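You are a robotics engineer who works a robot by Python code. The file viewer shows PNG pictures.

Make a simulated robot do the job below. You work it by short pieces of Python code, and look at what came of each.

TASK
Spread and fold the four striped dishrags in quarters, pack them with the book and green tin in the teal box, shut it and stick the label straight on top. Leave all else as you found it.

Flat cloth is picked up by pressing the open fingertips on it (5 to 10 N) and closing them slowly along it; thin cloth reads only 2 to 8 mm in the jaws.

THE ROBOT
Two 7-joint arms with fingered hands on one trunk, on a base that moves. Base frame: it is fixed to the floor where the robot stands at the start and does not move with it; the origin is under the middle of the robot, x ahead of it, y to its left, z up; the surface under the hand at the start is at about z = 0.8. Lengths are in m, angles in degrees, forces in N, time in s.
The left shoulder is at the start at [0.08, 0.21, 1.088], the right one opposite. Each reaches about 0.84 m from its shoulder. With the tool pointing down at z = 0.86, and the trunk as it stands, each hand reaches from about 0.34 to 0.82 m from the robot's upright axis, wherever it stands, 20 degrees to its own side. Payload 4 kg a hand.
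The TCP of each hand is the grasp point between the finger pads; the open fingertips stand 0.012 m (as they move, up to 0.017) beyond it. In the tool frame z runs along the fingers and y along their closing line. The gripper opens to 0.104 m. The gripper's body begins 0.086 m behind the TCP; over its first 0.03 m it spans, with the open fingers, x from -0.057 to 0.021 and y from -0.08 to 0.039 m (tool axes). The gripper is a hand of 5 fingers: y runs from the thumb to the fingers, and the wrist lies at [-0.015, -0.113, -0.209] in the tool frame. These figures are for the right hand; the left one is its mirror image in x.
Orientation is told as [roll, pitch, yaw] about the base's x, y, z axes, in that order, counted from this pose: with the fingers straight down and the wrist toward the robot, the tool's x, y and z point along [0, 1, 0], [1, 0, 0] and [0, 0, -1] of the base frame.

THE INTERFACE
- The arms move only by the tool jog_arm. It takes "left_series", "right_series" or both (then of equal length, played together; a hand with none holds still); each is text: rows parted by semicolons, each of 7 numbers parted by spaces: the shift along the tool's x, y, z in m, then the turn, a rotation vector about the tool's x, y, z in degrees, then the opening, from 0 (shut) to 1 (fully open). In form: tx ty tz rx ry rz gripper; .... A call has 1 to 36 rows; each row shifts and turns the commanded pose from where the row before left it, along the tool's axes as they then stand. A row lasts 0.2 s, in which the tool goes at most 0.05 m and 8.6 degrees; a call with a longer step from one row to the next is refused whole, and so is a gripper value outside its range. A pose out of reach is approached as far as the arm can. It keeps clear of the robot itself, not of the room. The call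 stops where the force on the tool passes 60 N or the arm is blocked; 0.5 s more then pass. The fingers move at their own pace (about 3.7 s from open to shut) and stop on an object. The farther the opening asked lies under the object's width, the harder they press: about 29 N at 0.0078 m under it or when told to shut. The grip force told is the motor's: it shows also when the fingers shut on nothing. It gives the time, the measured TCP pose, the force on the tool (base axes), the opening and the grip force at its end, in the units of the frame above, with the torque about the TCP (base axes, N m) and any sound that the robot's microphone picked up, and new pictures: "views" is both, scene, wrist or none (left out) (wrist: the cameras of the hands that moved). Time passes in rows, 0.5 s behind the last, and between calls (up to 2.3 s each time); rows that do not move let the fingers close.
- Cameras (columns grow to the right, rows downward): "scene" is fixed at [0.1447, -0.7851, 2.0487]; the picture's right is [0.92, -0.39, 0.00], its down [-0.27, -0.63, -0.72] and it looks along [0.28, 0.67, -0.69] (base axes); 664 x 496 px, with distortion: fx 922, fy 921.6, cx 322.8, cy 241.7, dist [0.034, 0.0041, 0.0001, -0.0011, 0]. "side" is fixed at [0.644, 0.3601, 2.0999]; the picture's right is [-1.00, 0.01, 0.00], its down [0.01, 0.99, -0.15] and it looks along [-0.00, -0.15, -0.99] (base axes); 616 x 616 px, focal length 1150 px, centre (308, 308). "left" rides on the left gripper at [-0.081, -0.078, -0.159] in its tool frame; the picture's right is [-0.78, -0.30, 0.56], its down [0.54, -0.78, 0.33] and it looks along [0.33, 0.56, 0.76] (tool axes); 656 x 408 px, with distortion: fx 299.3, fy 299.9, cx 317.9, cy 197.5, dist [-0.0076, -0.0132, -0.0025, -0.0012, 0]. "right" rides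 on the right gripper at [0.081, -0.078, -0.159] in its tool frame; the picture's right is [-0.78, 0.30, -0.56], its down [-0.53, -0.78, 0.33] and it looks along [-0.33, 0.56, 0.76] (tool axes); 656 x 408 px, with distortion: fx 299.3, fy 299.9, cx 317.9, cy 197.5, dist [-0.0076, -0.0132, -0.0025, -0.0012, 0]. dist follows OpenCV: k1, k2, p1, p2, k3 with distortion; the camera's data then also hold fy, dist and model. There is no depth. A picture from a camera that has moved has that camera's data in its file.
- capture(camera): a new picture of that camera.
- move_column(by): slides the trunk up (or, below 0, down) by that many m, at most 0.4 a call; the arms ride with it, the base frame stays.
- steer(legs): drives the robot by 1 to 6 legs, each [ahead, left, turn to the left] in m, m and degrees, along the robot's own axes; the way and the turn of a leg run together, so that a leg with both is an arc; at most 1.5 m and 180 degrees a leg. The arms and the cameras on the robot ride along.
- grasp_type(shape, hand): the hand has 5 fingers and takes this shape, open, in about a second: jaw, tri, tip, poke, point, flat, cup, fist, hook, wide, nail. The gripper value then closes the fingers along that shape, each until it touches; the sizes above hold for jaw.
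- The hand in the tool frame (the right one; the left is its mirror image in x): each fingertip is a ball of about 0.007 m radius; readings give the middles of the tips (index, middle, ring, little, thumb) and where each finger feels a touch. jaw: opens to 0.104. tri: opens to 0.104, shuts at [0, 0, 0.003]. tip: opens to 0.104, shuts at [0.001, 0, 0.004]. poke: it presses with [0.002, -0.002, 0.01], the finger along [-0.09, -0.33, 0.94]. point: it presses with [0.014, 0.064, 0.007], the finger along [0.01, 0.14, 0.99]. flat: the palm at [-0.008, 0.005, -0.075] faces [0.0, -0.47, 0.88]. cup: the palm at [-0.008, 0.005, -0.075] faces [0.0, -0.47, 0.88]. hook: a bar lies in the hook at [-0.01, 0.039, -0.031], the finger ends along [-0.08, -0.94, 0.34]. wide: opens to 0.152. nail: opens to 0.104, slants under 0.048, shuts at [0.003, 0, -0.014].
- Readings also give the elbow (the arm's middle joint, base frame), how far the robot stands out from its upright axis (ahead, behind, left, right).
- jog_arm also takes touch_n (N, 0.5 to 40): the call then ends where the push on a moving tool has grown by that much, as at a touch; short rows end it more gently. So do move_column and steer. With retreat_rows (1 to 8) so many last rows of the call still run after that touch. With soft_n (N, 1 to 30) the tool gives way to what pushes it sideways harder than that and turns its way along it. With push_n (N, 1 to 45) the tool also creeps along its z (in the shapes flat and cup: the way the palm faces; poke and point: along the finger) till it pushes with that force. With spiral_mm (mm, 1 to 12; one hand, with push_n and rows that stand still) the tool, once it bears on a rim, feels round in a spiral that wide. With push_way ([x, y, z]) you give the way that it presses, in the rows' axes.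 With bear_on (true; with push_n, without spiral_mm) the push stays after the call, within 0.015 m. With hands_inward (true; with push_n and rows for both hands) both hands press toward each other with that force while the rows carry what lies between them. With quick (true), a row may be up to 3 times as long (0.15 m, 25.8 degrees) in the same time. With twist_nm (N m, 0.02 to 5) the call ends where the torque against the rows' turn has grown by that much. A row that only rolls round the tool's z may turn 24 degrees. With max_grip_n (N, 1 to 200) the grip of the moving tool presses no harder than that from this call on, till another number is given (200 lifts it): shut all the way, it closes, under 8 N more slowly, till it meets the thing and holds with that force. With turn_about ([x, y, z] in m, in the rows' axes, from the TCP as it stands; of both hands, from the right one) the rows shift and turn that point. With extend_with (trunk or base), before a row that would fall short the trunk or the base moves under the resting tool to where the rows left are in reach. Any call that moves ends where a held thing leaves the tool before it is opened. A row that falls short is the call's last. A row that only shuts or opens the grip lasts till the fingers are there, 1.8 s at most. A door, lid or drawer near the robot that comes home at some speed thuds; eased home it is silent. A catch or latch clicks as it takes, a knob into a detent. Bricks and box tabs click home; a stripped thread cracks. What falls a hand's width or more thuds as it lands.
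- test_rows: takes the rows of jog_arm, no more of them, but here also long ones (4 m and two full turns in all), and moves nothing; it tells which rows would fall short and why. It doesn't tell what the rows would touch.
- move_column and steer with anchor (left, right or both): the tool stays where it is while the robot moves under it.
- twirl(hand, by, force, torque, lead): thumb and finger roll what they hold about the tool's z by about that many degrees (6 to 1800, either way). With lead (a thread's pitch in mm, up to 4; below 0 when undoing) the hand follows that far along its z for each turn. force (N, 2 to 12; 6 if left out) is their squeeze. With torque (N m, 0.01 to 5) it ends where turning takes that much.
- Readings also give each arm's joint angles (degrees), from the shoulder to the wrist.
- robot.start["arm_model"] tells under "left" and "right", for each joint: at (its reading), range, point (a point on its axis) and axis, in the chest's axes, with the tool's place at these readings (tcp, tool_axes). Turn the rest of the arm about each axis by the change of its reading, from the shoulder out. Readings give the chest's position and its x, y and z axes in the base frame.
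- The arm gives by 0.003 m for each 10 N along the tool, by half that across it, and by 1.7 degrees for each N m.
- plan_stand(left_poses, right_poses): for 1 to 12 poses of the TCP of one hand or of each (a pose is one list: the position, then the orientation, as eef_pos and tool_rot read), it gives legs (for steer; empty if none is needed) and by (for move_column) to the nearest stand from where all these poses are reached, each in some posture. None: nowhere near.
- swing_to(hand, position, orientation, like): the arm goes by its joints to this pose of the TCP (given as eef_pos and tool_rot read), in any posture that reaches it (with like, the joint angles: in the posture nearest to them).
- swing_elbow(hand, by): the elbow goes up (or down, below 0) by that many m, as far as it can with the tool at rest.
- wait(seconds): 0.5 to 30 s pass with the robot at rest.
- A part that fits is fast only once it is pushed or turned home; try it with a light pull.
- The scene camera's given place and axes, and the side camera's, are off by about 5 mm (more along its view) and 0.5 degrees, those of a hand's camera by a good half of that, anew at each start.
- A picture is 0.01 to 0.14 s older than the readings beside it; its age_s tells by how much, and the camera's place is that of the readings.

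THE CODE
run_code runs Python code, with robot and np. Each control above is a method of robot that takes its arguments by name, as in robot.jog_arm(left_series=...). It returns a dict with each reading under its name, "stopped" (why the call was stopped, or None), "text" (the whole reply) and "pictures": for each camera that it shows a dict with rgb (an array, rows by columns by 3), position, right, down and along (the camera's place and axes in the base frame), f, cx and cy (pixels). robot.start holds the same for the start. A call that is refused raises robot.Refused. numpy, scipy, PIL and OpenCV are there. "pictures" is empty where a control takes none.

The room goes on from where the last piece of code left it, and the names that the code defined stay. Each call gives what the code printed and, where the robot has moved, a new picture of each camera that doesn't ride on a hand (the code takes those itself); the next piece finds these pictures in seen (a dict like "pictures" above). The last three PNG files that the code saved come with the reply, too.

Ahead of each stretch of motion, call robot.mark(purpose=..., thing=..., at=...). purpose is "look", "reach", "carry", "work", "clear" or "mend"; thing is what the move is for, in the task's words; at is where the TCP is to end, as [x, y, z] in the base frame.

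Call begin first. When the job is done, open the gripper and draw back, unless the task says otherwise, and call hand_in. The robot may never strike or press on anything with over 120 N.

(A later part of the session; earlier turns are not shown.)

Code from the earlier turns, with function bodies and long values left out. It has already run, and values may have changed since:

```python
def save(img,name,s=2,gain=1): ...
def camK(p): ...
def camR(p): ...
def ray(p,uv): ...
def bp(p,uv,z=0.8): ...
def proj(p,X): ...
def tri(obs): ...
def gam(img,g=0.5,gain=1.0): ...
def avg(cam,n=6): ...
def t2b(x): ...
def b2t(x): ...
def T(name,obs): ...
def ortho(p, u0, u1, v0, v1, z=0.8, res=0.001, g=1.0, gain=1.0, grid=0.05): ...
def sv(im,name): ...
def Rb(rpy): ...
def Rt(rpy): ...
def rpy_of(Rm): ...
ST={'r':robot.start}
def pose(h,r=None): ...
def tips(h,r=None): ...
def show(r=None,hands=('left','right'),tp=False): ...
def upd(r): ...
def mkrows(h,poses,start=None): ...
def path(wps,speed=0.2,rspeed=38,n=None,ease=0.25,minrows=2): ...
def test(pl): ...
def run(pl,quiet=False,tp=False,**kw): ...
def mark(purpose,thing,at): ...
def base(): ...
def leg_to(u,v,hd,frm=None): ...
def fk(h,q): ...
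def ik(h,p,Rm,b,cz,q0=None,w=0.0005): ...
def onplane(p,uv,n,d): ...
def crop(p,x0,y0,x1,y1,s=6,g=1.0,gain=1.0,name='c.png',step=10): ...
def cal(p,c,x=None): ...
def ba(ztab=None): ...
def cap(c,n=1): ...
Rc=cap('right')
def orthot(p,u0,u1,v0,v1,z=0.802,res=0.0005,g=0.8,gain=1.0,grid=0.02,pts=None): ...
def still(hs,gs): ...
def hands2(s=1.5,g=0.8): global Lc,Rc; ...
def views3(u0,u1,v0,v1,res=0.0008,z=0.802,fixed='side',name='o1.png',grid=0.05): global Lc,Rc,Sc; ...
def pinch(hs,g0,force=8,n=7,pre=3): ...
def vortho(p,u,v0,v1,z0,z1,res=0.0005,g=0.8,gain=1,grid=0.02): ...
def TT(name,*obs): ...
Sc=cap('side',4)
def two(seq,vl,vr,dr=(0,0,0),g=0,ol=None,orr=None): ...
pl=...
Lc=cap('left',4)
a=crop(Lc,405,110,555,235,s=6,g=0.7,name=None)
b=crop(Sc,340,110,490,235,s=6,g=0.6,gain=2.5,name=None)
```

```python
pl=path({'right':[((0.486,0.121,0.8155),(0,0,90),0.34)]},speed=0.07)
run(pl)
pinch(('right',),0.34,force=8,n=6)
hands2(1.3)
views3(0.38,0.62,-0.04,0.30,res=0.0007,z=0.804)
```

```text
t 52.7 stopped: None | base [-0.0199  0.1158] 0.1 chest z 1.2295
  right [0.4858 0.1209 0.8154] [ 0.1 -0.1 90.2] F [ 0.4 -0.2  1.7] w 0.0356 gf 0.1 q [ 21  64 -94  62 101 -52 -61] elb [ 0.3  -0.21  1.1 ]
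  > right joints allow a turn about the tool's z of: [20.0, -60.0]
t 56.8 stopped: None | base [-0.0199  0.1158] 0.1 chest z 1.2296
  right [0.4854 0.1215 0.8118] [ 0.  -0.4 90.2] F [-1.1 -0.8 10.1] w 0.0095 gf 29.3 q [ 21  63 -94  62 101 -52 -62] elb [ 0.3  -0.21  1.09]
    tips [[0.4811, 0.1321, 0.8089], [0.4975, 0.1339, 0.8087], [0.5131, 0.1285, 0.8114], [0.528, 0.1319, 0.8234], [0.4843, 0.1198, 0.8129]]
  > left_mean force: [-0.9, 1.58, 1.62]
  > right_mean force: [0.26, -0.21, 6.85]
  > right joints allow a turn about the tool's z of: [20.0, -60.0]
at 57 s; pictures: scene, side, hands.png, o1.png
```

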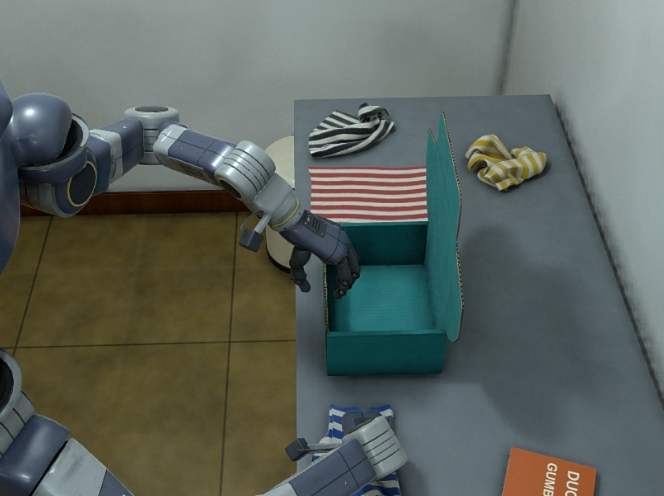

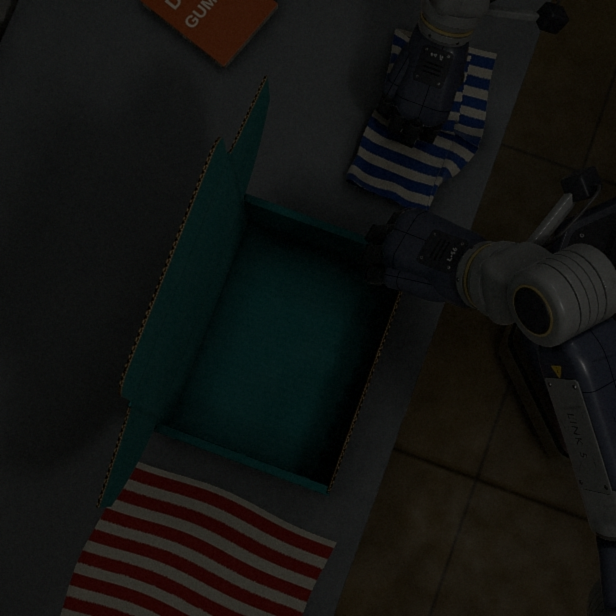

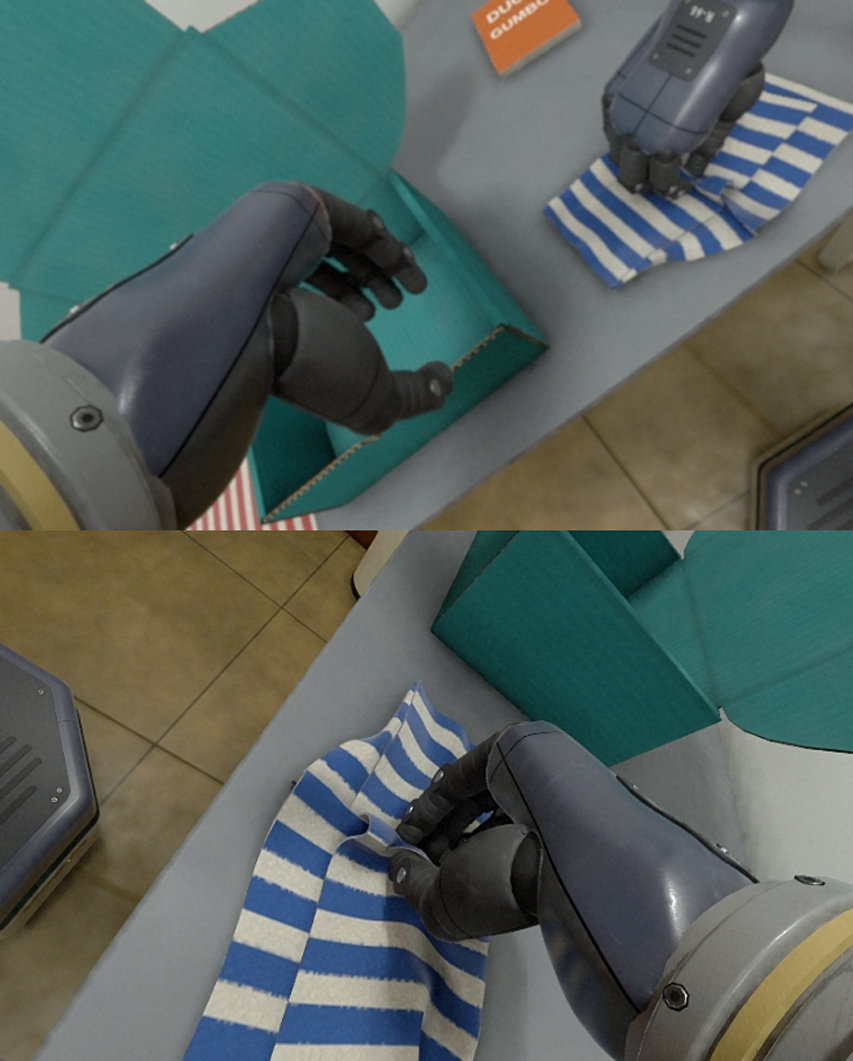

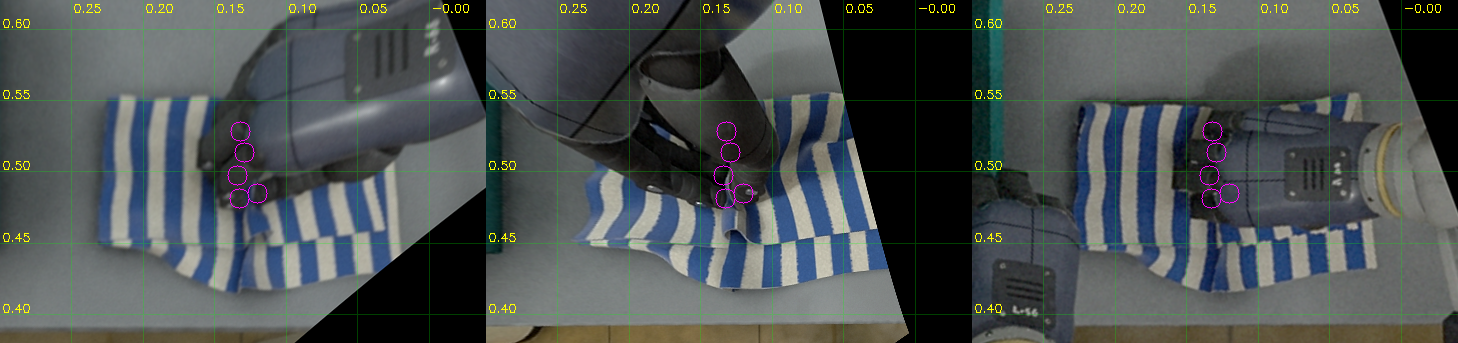

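```python
mark('work','fold the blue striped dishrag in quarters',(0.49,0.15,0.95))
pl=path({'right':[((0.486,0.122,0.86),(0,0,90),0),((0.488,0.135,0.92),None,0),((0.49,0.16,0.95),None,0)]},speed=0.09)
run(pl,tp=True)
hands2(1.6)
```

```text
t 60.2 stopped: None | base [-0.0199  0.1158] 0.1 chest z 1.2292
  right [0.49   0.1606 0.9459] [ 0.1  0.2 89.8] F [-0.  -1.1 -1.2] w 0.002 gf 28.7 q [ 18  78 -88  70 102 -60 -45] elb [ 0.33 -0.2   1.16]
    tips [[0.476, 0.1707, 0.9417], [0.5023, 0.1686, 0.943], [0.5184, 0.1635, 0.9445], [0.5322, 0.1666, 0.9577], [0.4871, 0.1625, 0.9467]]
  > right joints allow a turn about the tool's z of: [200.0, -80.0]
  off goal right [ 0.      0.0006 -0.0041]
at 60 s; pictures: scene, side, hands.png
```

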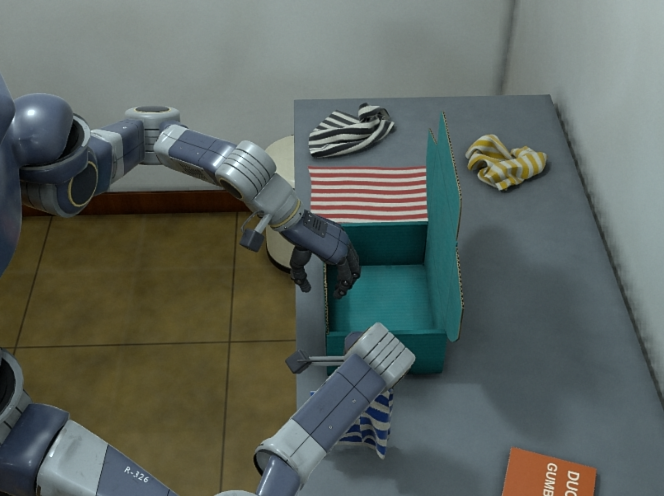

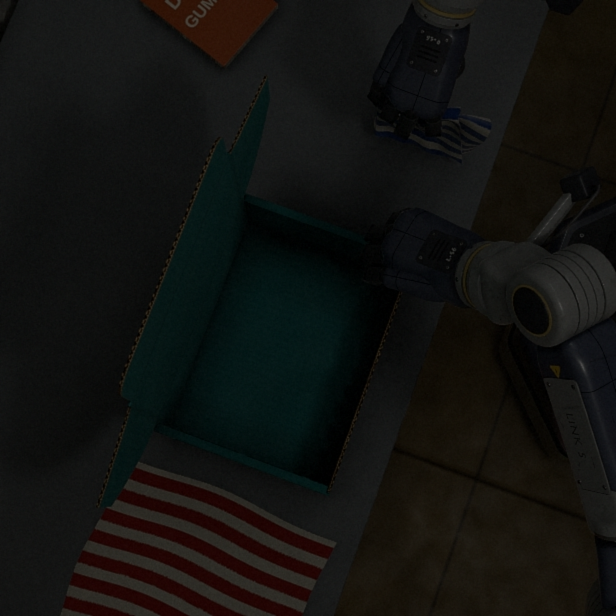

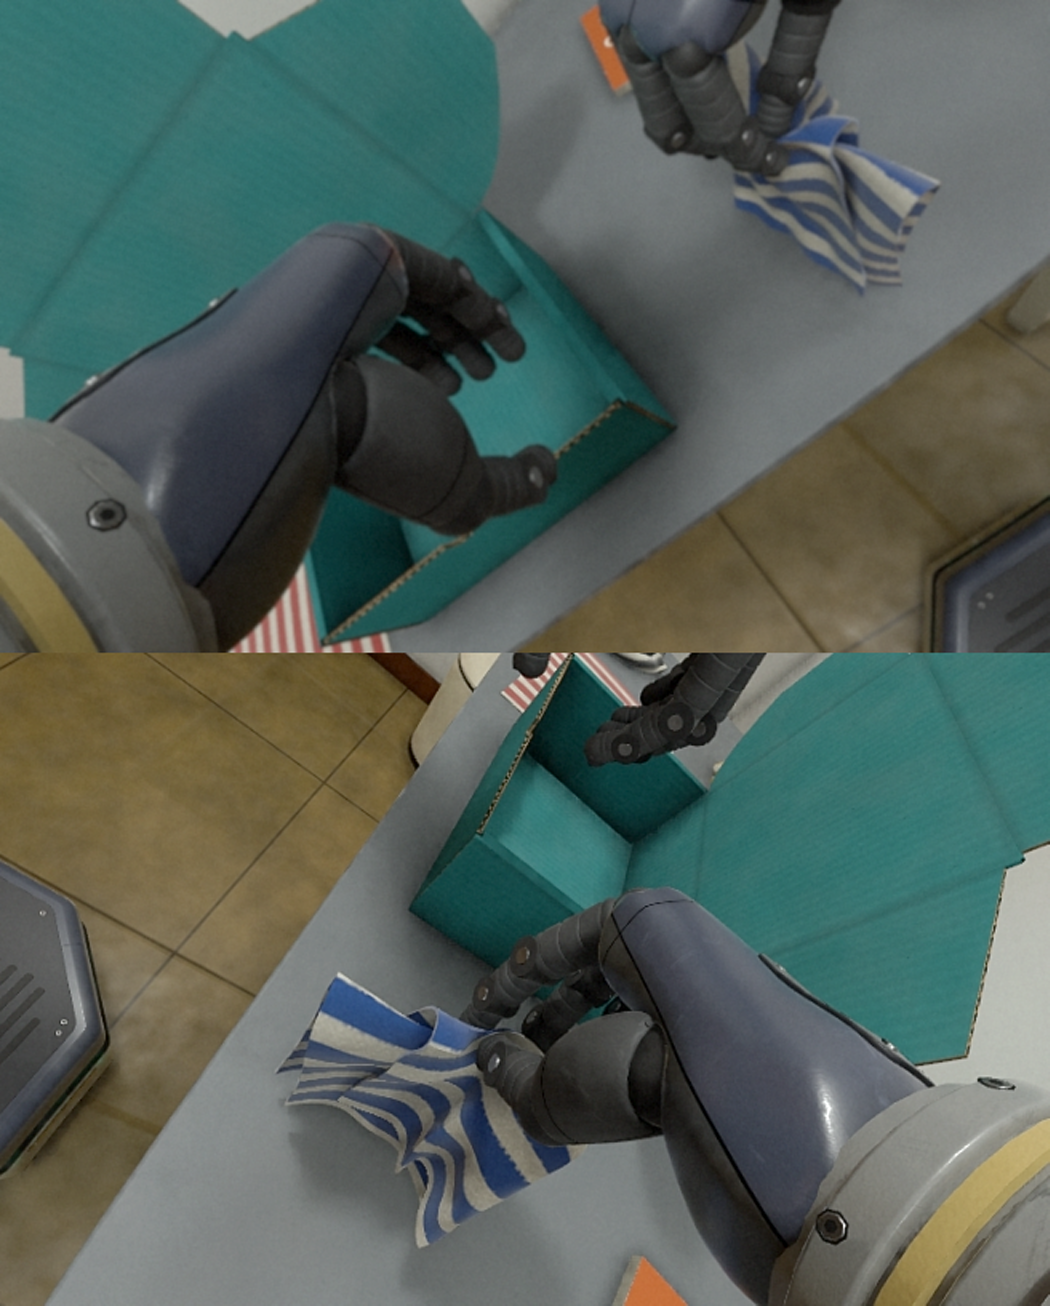

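```python
mark('work','fold the blue striped dishrag in quarters',(0.50,0.0,0.825))
pl=path({'right':[((0.493,0.14,0.925),(0,-3,90),0),((0.496,0.10,0.90),(0,-10,90),0),((0.499,0.055,0.868),(0,-18,90),0),((0.50,0.02,0.84),(0,-24,90),0),((0.50,0.0,0.824),(0,-25,90),0)]},speed=0.09)
test(pl)
run(pl,tp=True)
hands2(1.3)
```

```text
TEST 15 rows: every row is in reach
right fingertips at the last pose, as now bent (base frame): [[0.457, -0.167, 0.825], [0.48, -0.179, 0.825], [0.493, -0.19, 0.825], [0.505, -0.197, 0.838], [0.463, -0.18, 0.826]]
t 63.7 stopped: None | base [-0.0199  0.1158] 0.1 chest z 1.2292
  right [ 0.5004 -0.0019  0.8248] [ -0.4 -25.2  90.5] F [ 0.9  0.8 -0.4] w 0.002 gf 29.2 q [  40   52  -78   48  119  -74 -101] elb [ 0.23 -0.26  1.04]
    tips [[0.4862, 0.009, 0.8252], [0.5125, 0.0068, 0.8257], [0.5286, 0.0016, 0.8251], [0.5424, -0.0012, 0.8384], [0.4973, -0.0005, 0.8263]]
  > right joints allow a turn about the tool's z of: [60.0, -70.0]
  off goal right [ 0.0004 -0.0019  0.0008]
at 64 s; pictures: scene, side, hands.png
```

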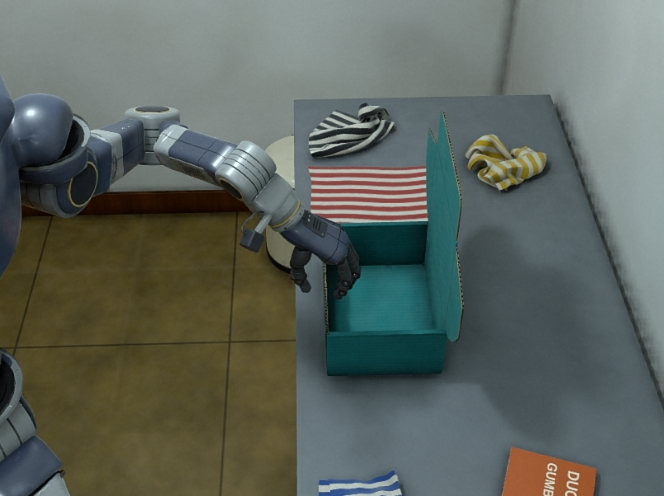

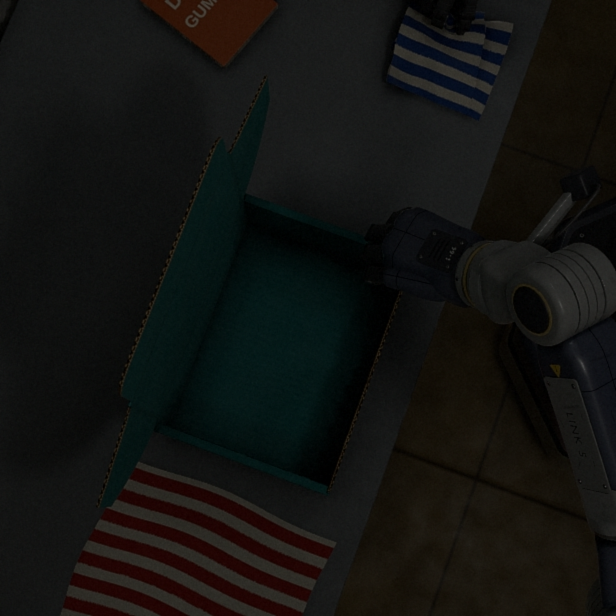

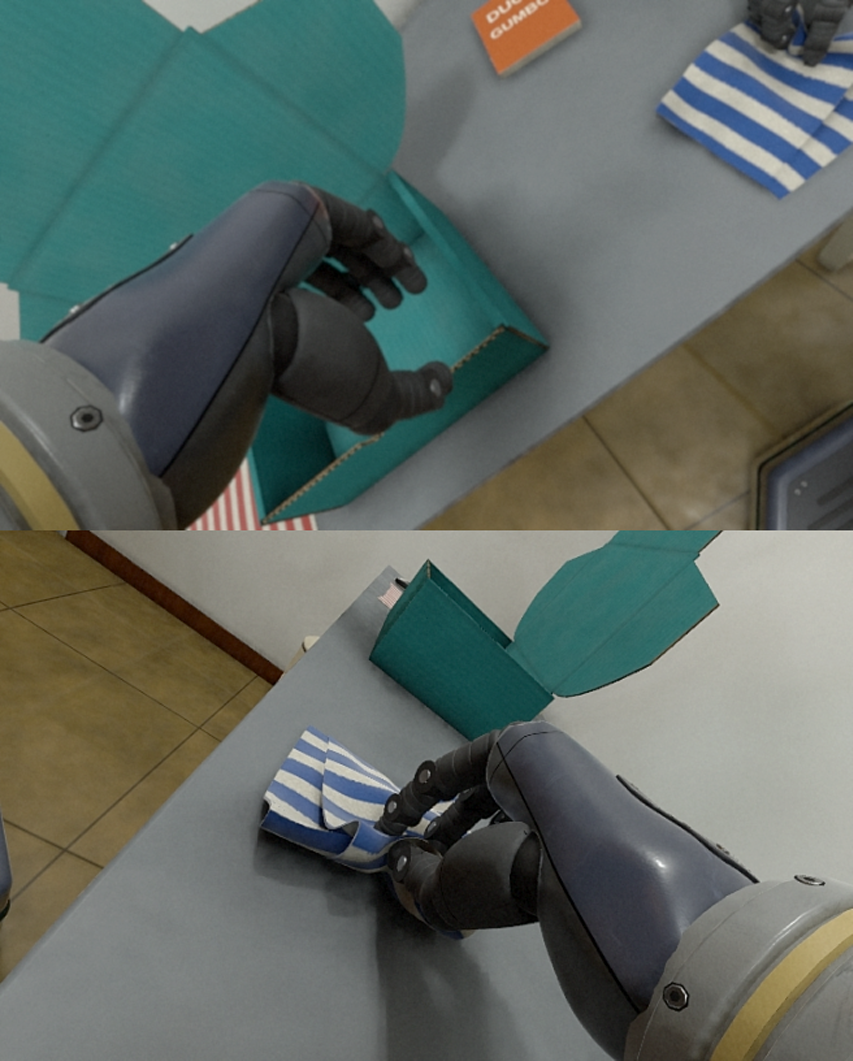

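```python
mark('clear','blue striped dishrag',(0.48,0.0,0.97))
p,Rm=pose('right')
run({'right':[(p+[0,0,0.002],Rm,0.15),(p+[0,0,0.003],Rm,0.3),(p+[0,0,0.003],Rm,0.34),(p+[0,0,0.003],Rm,0.34)]},tp=True)
pl=path({'right':[((0.50,-0.025,0.85),(0,-22,88),0.34),((0.495,-0.03,0.92),(0,-10,60),0.34),((0.48,-0.01,0.975),(0,0,15),0.34)]},speed=0.15)
test(pl); run(pl)
hands2(1.3)
views3(0.38,0.62,-0.08,0.2,res=0.0006,z=0.812)
```

```text
t 65.2 stopped: None | base [-0.0199  0.1158] 0.1 chest z 1.2292
  right [ 0.5003 -0.0016  0.827 ] [ -0.4 -25.1  90.4] F [ 0.4  0.4 -1. ] w 0.0353 gf 0.0 q [  40   52  -78   49  119  -74 -101] elb [ 0.23 -0.26  1.04]
    tips [[0.4939, 0.0218, 0.8344], [0.5111, 0.0215, 0.8332], [0.5285, 0.0213, 0.8373], [0.5422, 0.0191, 0.8493], [0.5003, -0.0245, 0.813]]
  > left_mean force: [-0.14, 1.28, 0.89]
  > right_mean force: [0.47, 0.21, -0.95]
  > right joints allow a turn about the tool's z of: [60.0, -80.0]
TEST 15 rows: every row is in reach
right fingertips at the last pose, as now bent (base frame): [[0.469, -0.18, 0.971], [0.467, -0.197, 0.971], [0.466, -0.214, 0.975], [0.467, -0.228, 0.987], [0.419, -0.18, 0.972]]
t 68.5 stopped: None | base [-0.0199  0.1158] 0.1 chest z 1.2294
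  right [ 0.4812 -0.0094  0.976 ] [-0.2  0.3 14.8] F [ 0.4 -2.6 -1.6] w 0.0353 gf 0.1 q [ 47  79 -91 109  51 -68  51] elb [ 0.25 -0.32  1.17]
  > right joints allow a turn about the tool's z of: [150.0, -200.0]
at 69 s; pictures: scene, side, hands.png, o1.png
```

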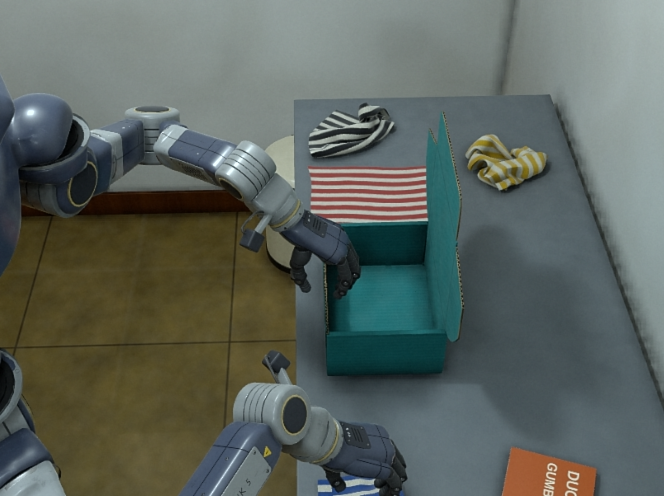

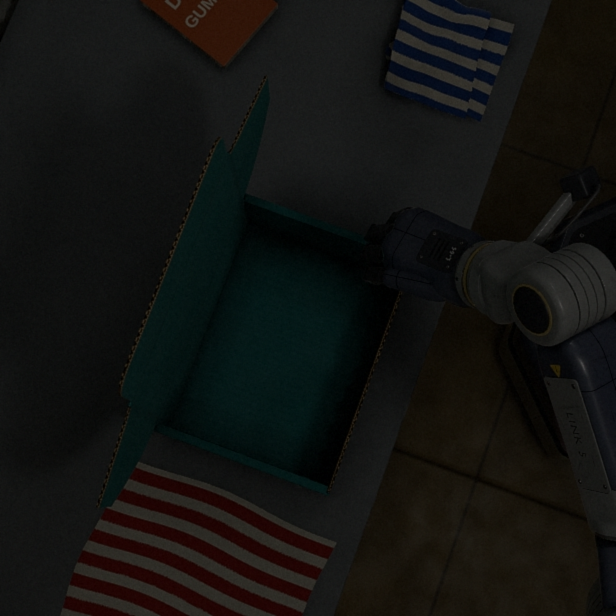

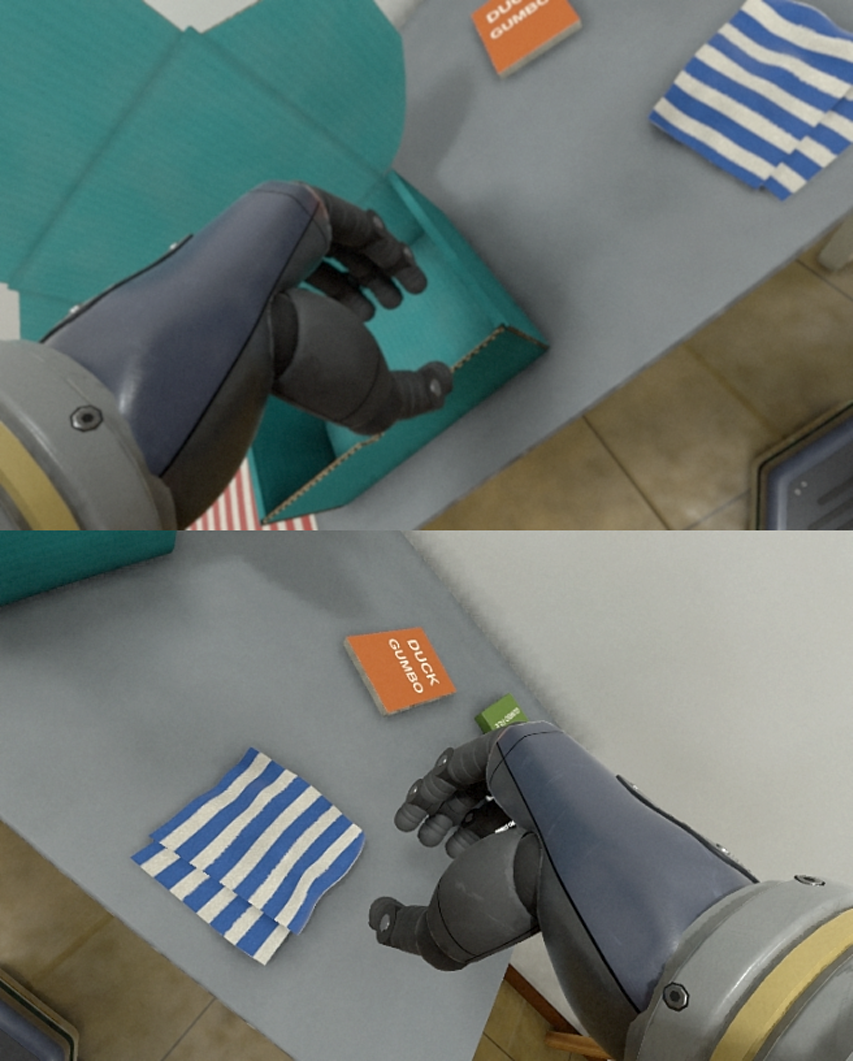

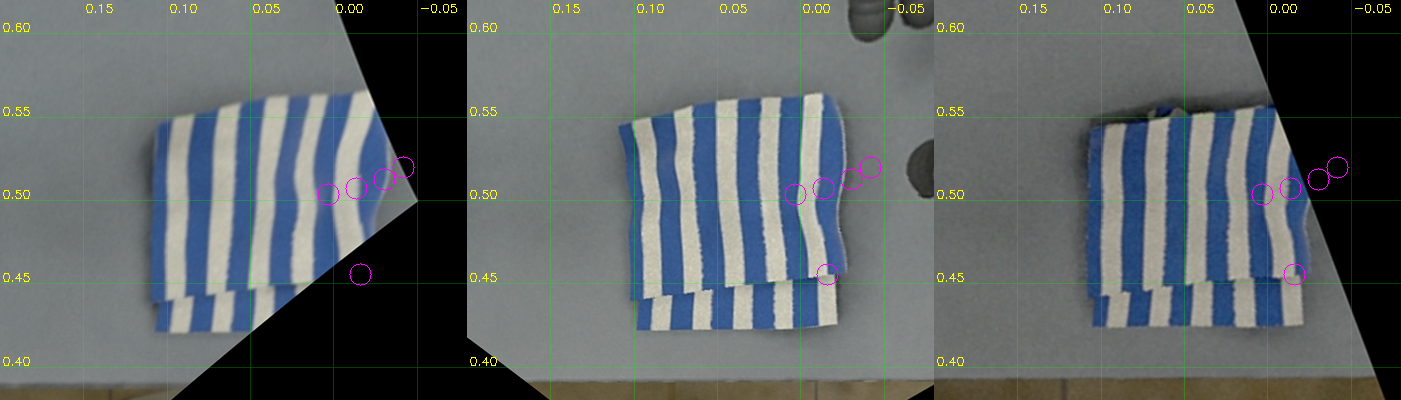

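```python
mark('reach','red striped dishrag',(0.54,0.74,0.98))
r=upd(robot.steer(legs=[leg_to(-0.02,0.76,0)])); show()
hands2(1.3)
views3(0.36,1.0,0.55,1.15,res=0.0012,fixed='scene')
```

```text
t 72.3 stopped: None | base [-0.0108  0.7571] -1.4 chest z 1.2294
  left [0.453  0.9512 0.9949] [  0.1   0.1 -11.4] F [-0.9 -0.   1. ] w 0.0364 gf 0.1 q [ 65  66 -81 119  49 -79  37] elb [0.18 1.22 1.1 ]
  right [0.4869 0.6206 0.9757] [-0.1  0.4 13.8] F [-0.5 -0.1 -0.3] w 0.0353 gf 0.0 q [ 47  79 -91 109  51 -68  51] elb [0.25 0.31 1.17]
at 72 s; pictures: scene, side, hands.png, o1.png
```

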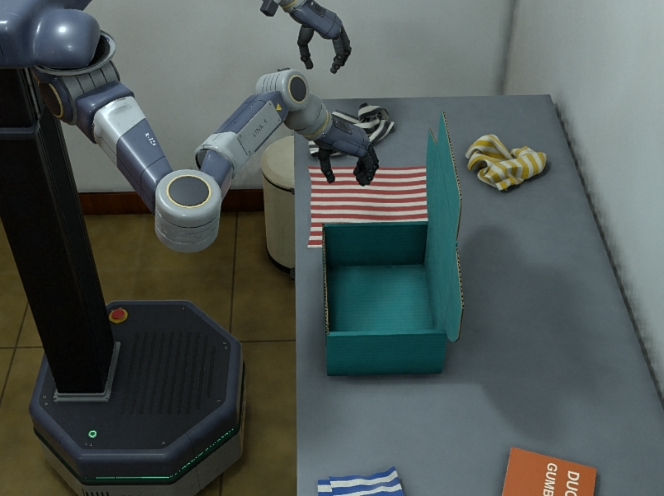

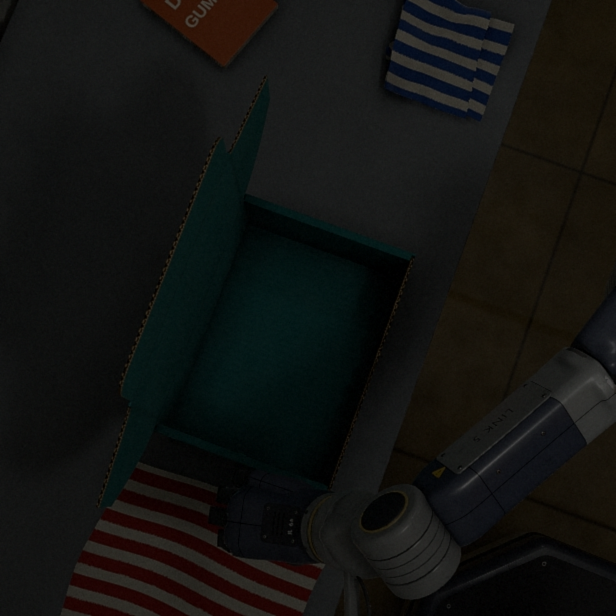

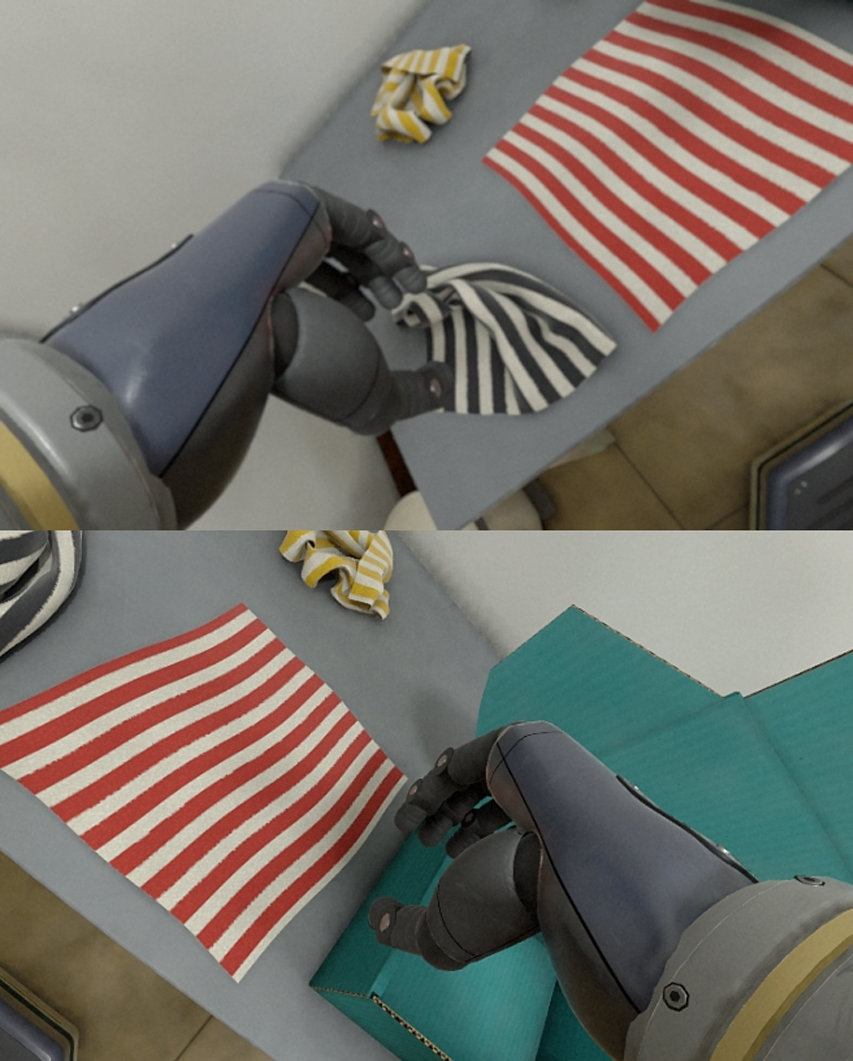

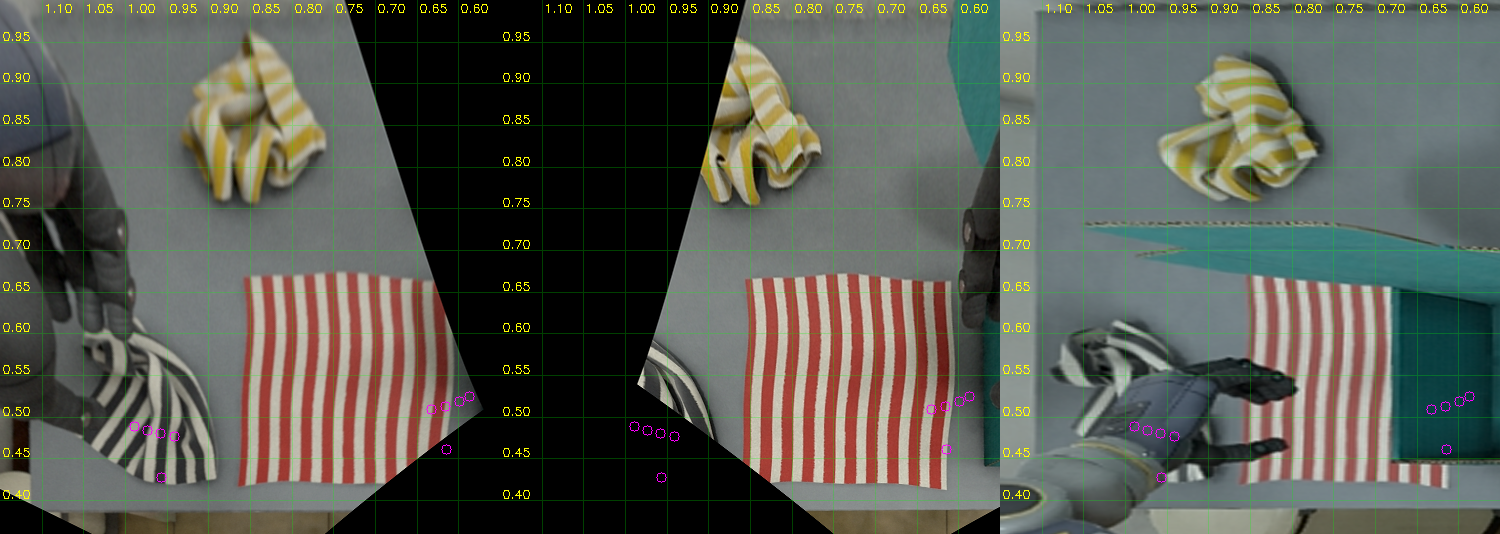

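```python
def show_ft():
    r=ST['r']
    for h in ('left','right'): print(h,np.round(b2t(r[h+'_contact_force']),1),r[h+'_grip_width'])
Lred,Rred=Lc,Rc
mark('reach','red striped dishrag',(0.545,0.83,0.814))
pl=path({'left':[((0.52,0.86,0.92),(0,0,-9),0.33),((0.5455,0.831,0.85),(0,0,-8),0.33),((0.5455,0.83,0.814),(0,0,-8),0.33)],
         'right':[((0.525,0.636,0.92),(0,0,9),0.33),((0.5415,0.632,0.85),(0,0,8),0.33),((0.5415,0.632,0.814),(0,0,8),0.33)]},speed=0.13)
test(pl); run(pl,tp=True)
views3(0.38,0.70,0.57,0.90,res=0.0007,fixed='scene',name='o0.png')
pinch(('left','right'),0.33,n=6)
hands2(1.3)
views3(0.38,0.70,0.57,0.90,res=0.0007,fixed='scene')
```

```text
TEST 13 rows: every row is in reach
left fingertips at the last pose, as now bent (base frame): [[0.829, 0.558, 0.81], [0.837, 0.573, 0.81], [0.845, 0.588, 0.813], [0.855, 0.6, 0.826], [0.787, 0.588, 0.811]]
right fingertips at the last pose, as now bent (base frame): [[0.76, 0.394, 0.81], [0.756, 0.377, 0.81], [0.753, 0.36, 0.814], [0.752, 0.346, 0.826], [0.71, 0.399, 0.811]]
t 75.5 stopped: None | base [-0.0107  0.7573] -1.4 chest z 1.2296
  left [0.5457 0.8302 0.8136] [-0.2  0.  -8.1] F [-0.6  0.4  0.5] w 0.0353 gf 0.1 q [ 34  51 -91  83  22 -59  54] elb [0.26 1.11 1.04]
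    tips [[0.5694, 0.821, 0.8095], [0.5712, 0.8379, 0.81], [0.5745, 0.8539, 0.8128], [0.5785, 0.8688, 0.825], [0.5213, 0.8338, 0.811]]
  right [0.5415 0.6329 0.8137] [0.  0.  8.2] F [ 0.2 -0.7  1.5] w 0.035 gf 0.1 q [  38   62 -103   84   30  -51   58] elb [0.26 0.36 1.09]
    tips [[0.5646, 0.6426, 0.8105], [0.5663, 0.6255, 0.8095], [0.5702, 0.6085, 0.8132], [0.5734, 0.5943, 0.8257], [0.517, 0.6284, 0.8107]]
  > left joints allow a turn about the tool's z of: [120.0, -120.0]
  > right joints allow a turn about the tool's z of: [130.0, -30.0]
note: stopped in row 5 (right hand): the held thing left the tool; the commanded pose is now the measured one [0.0165, 0.0207]
t 80.7 stopped: None | base [-0.0108  0.7572] -1.4 chest z 1.2297
  left [0.5457 0.8267 0.812 ] [-0.6 -0.7 -8.5] F [-0.6 -3.9  8.3] w 0.0056 gf 29.3 q [ 34  50 -91  82  21 -58  54] elb [0.26 1.11 1.04]
    tips [[0.5569, 0.8239, 0.8086], [0.5553, 0.8364, 0.8092], [0.5551, 0.8536, 0.8108], [0.5587, 0.8679, 0.8237], [0.5434, 0.8272, 0.8121]]
  right [0.5413 0.6359 0.8117] [ 0.3 -0.4  8.3] F [-0.6  0.5  9.1] w 0.0042 gf 28.8 q [  38   61 -103   83   30  -51   58] elb [0.26 0.36 1.09]
    tips [[0.549, 0.6451, 0.8085], [0.549, 0.6258, 0.8108], [0.5501, 0.6081, 0.8113], [0.5543, 0.5944, 0.8233], [0.5426, 0.6352, 0.8138]]
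  > left_mean force: [-0.81, 0.32, 8.1]
  > right_mean force: [0.69, -0.54, 8.05]
  > left joints allow a turn about the tool's z of: [120.0, -120.0]
  > right joints allow a turn about the tool's z of: [130.0, -30.0]
at 82 s; pictures: scene, side, o0.png, hands.png, o1.png
```

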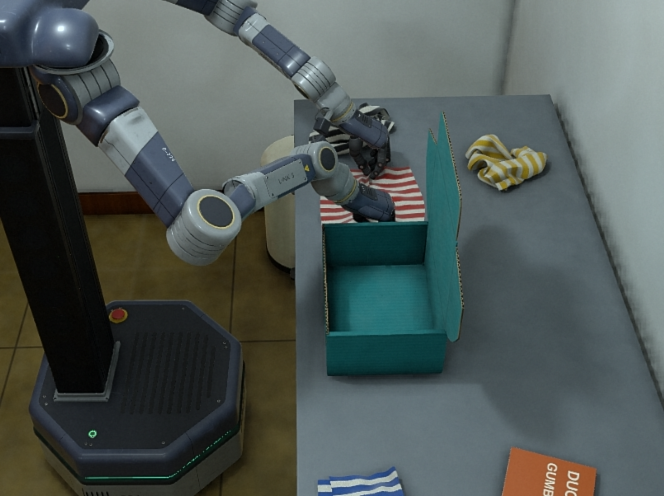

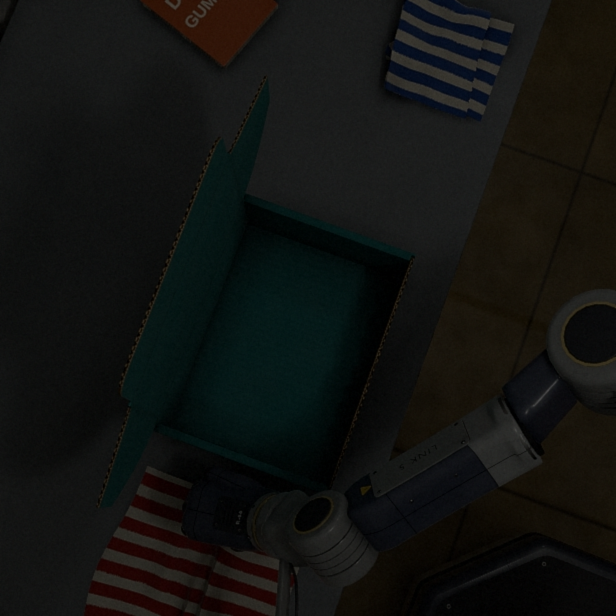

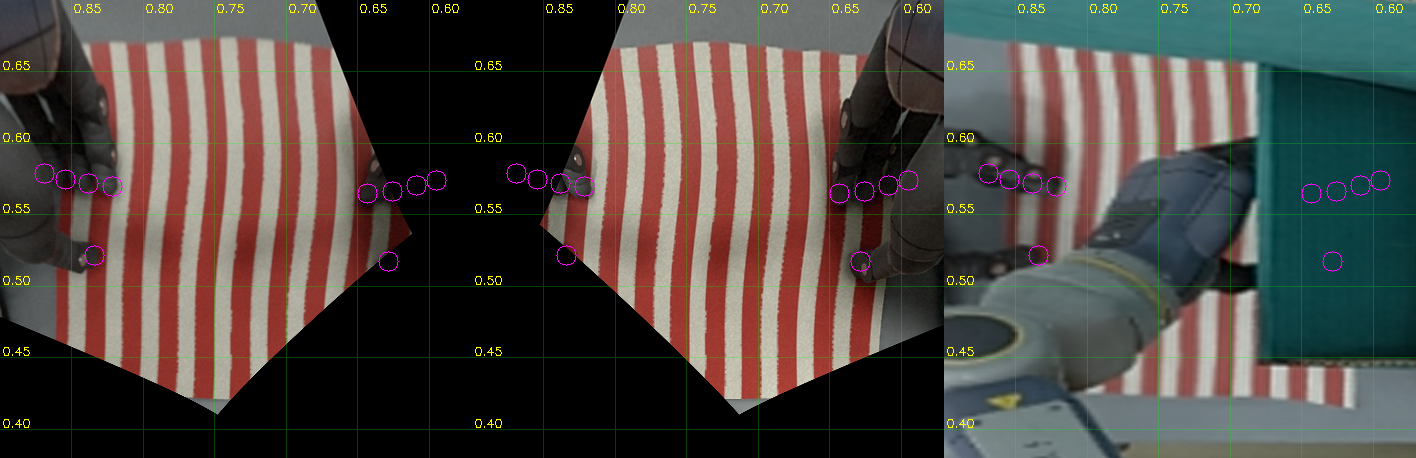

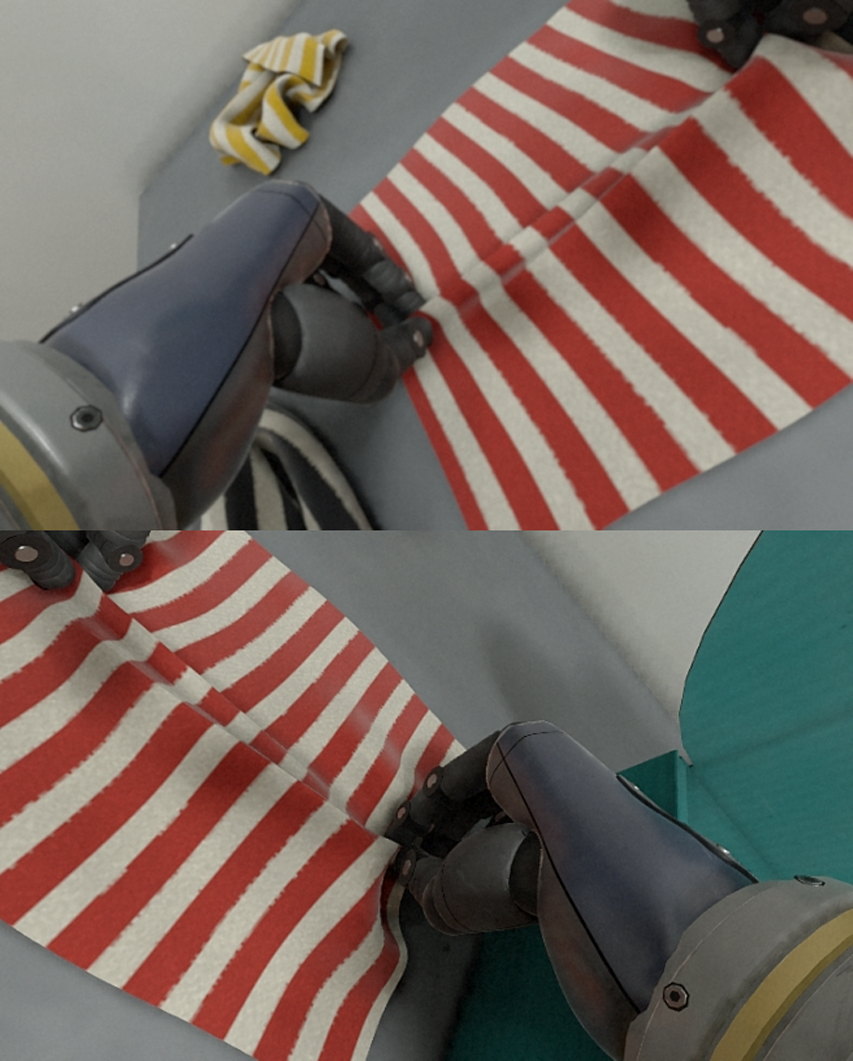

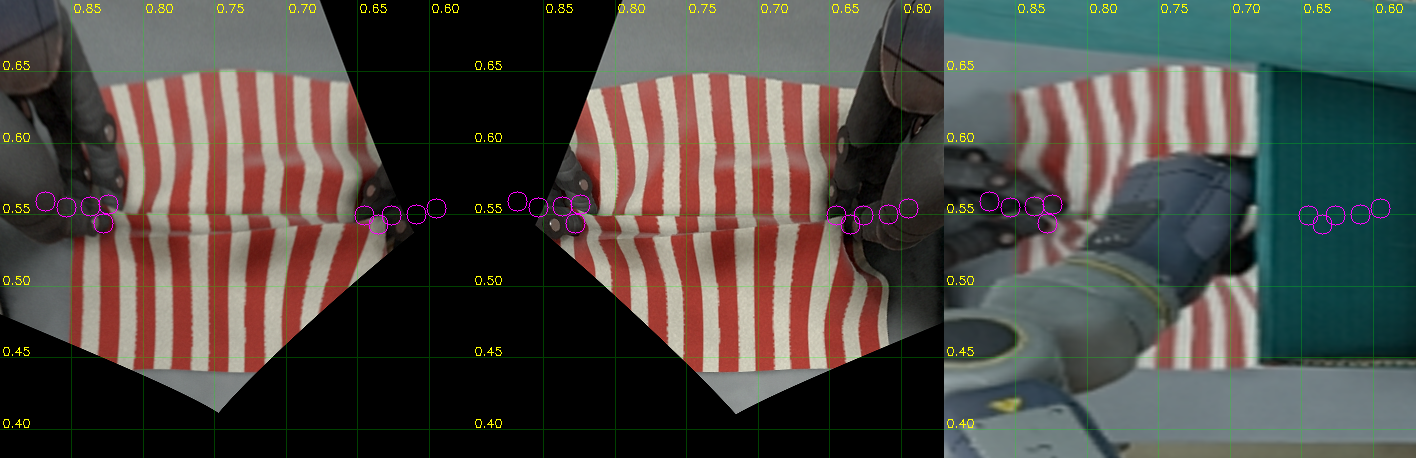

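```python
mark('work','fold the red striped dishrag in half',(0.39,0.827,0.945))
pl=path(two([(0.543,0.86),(0.51,0.925),(0.45,0.958),(0.385,0.945)],0.8265,0.636,dr=(-0.003,0,0)),speed=0.12)
run(pl)
hands2(1.0)
crop(Rc,0,0,380,380,s=2.5,g=0.8,name='c.png',step=20)
crop(Lc,276,0,656,380,s=2.5,g=0.8,name='c2.png',step=20);
```

```text
t 85.2 stopped: None | base [-0.0107  0.7573] -1.4 chest z 1.2293
  left [0.3864 0.8267 0.9415] [-0.3 -0.3 -8.1] F [-1.2 -1.3  0.5] w 0.0022 gf 29.0 q [ 43  54 -95 126  22 -93  66] elb [0.24 1.14 1.05]
  right [0.3828 0.6341 0.9406] [0.  0.  8.1] F [ 1.3  1.5 -1.1] w 0.0008 gf 29.2 q [  52   70 -104  128   31  -79   72] elb [0.22 0.31 1.13]
  > left joints allow a turn about the tool's z of: [240.0, -30.0]
  > right joints allow a turn about the tool's z of: [90.0, -240.0]
  off goal left [ 0.0014  0.0002 -0.0035]
  off goal right [ 0.0008 -0.0019 -0.0044]
at 86 s; pictures: scene, side, hands.png, c.png, c2.png
```

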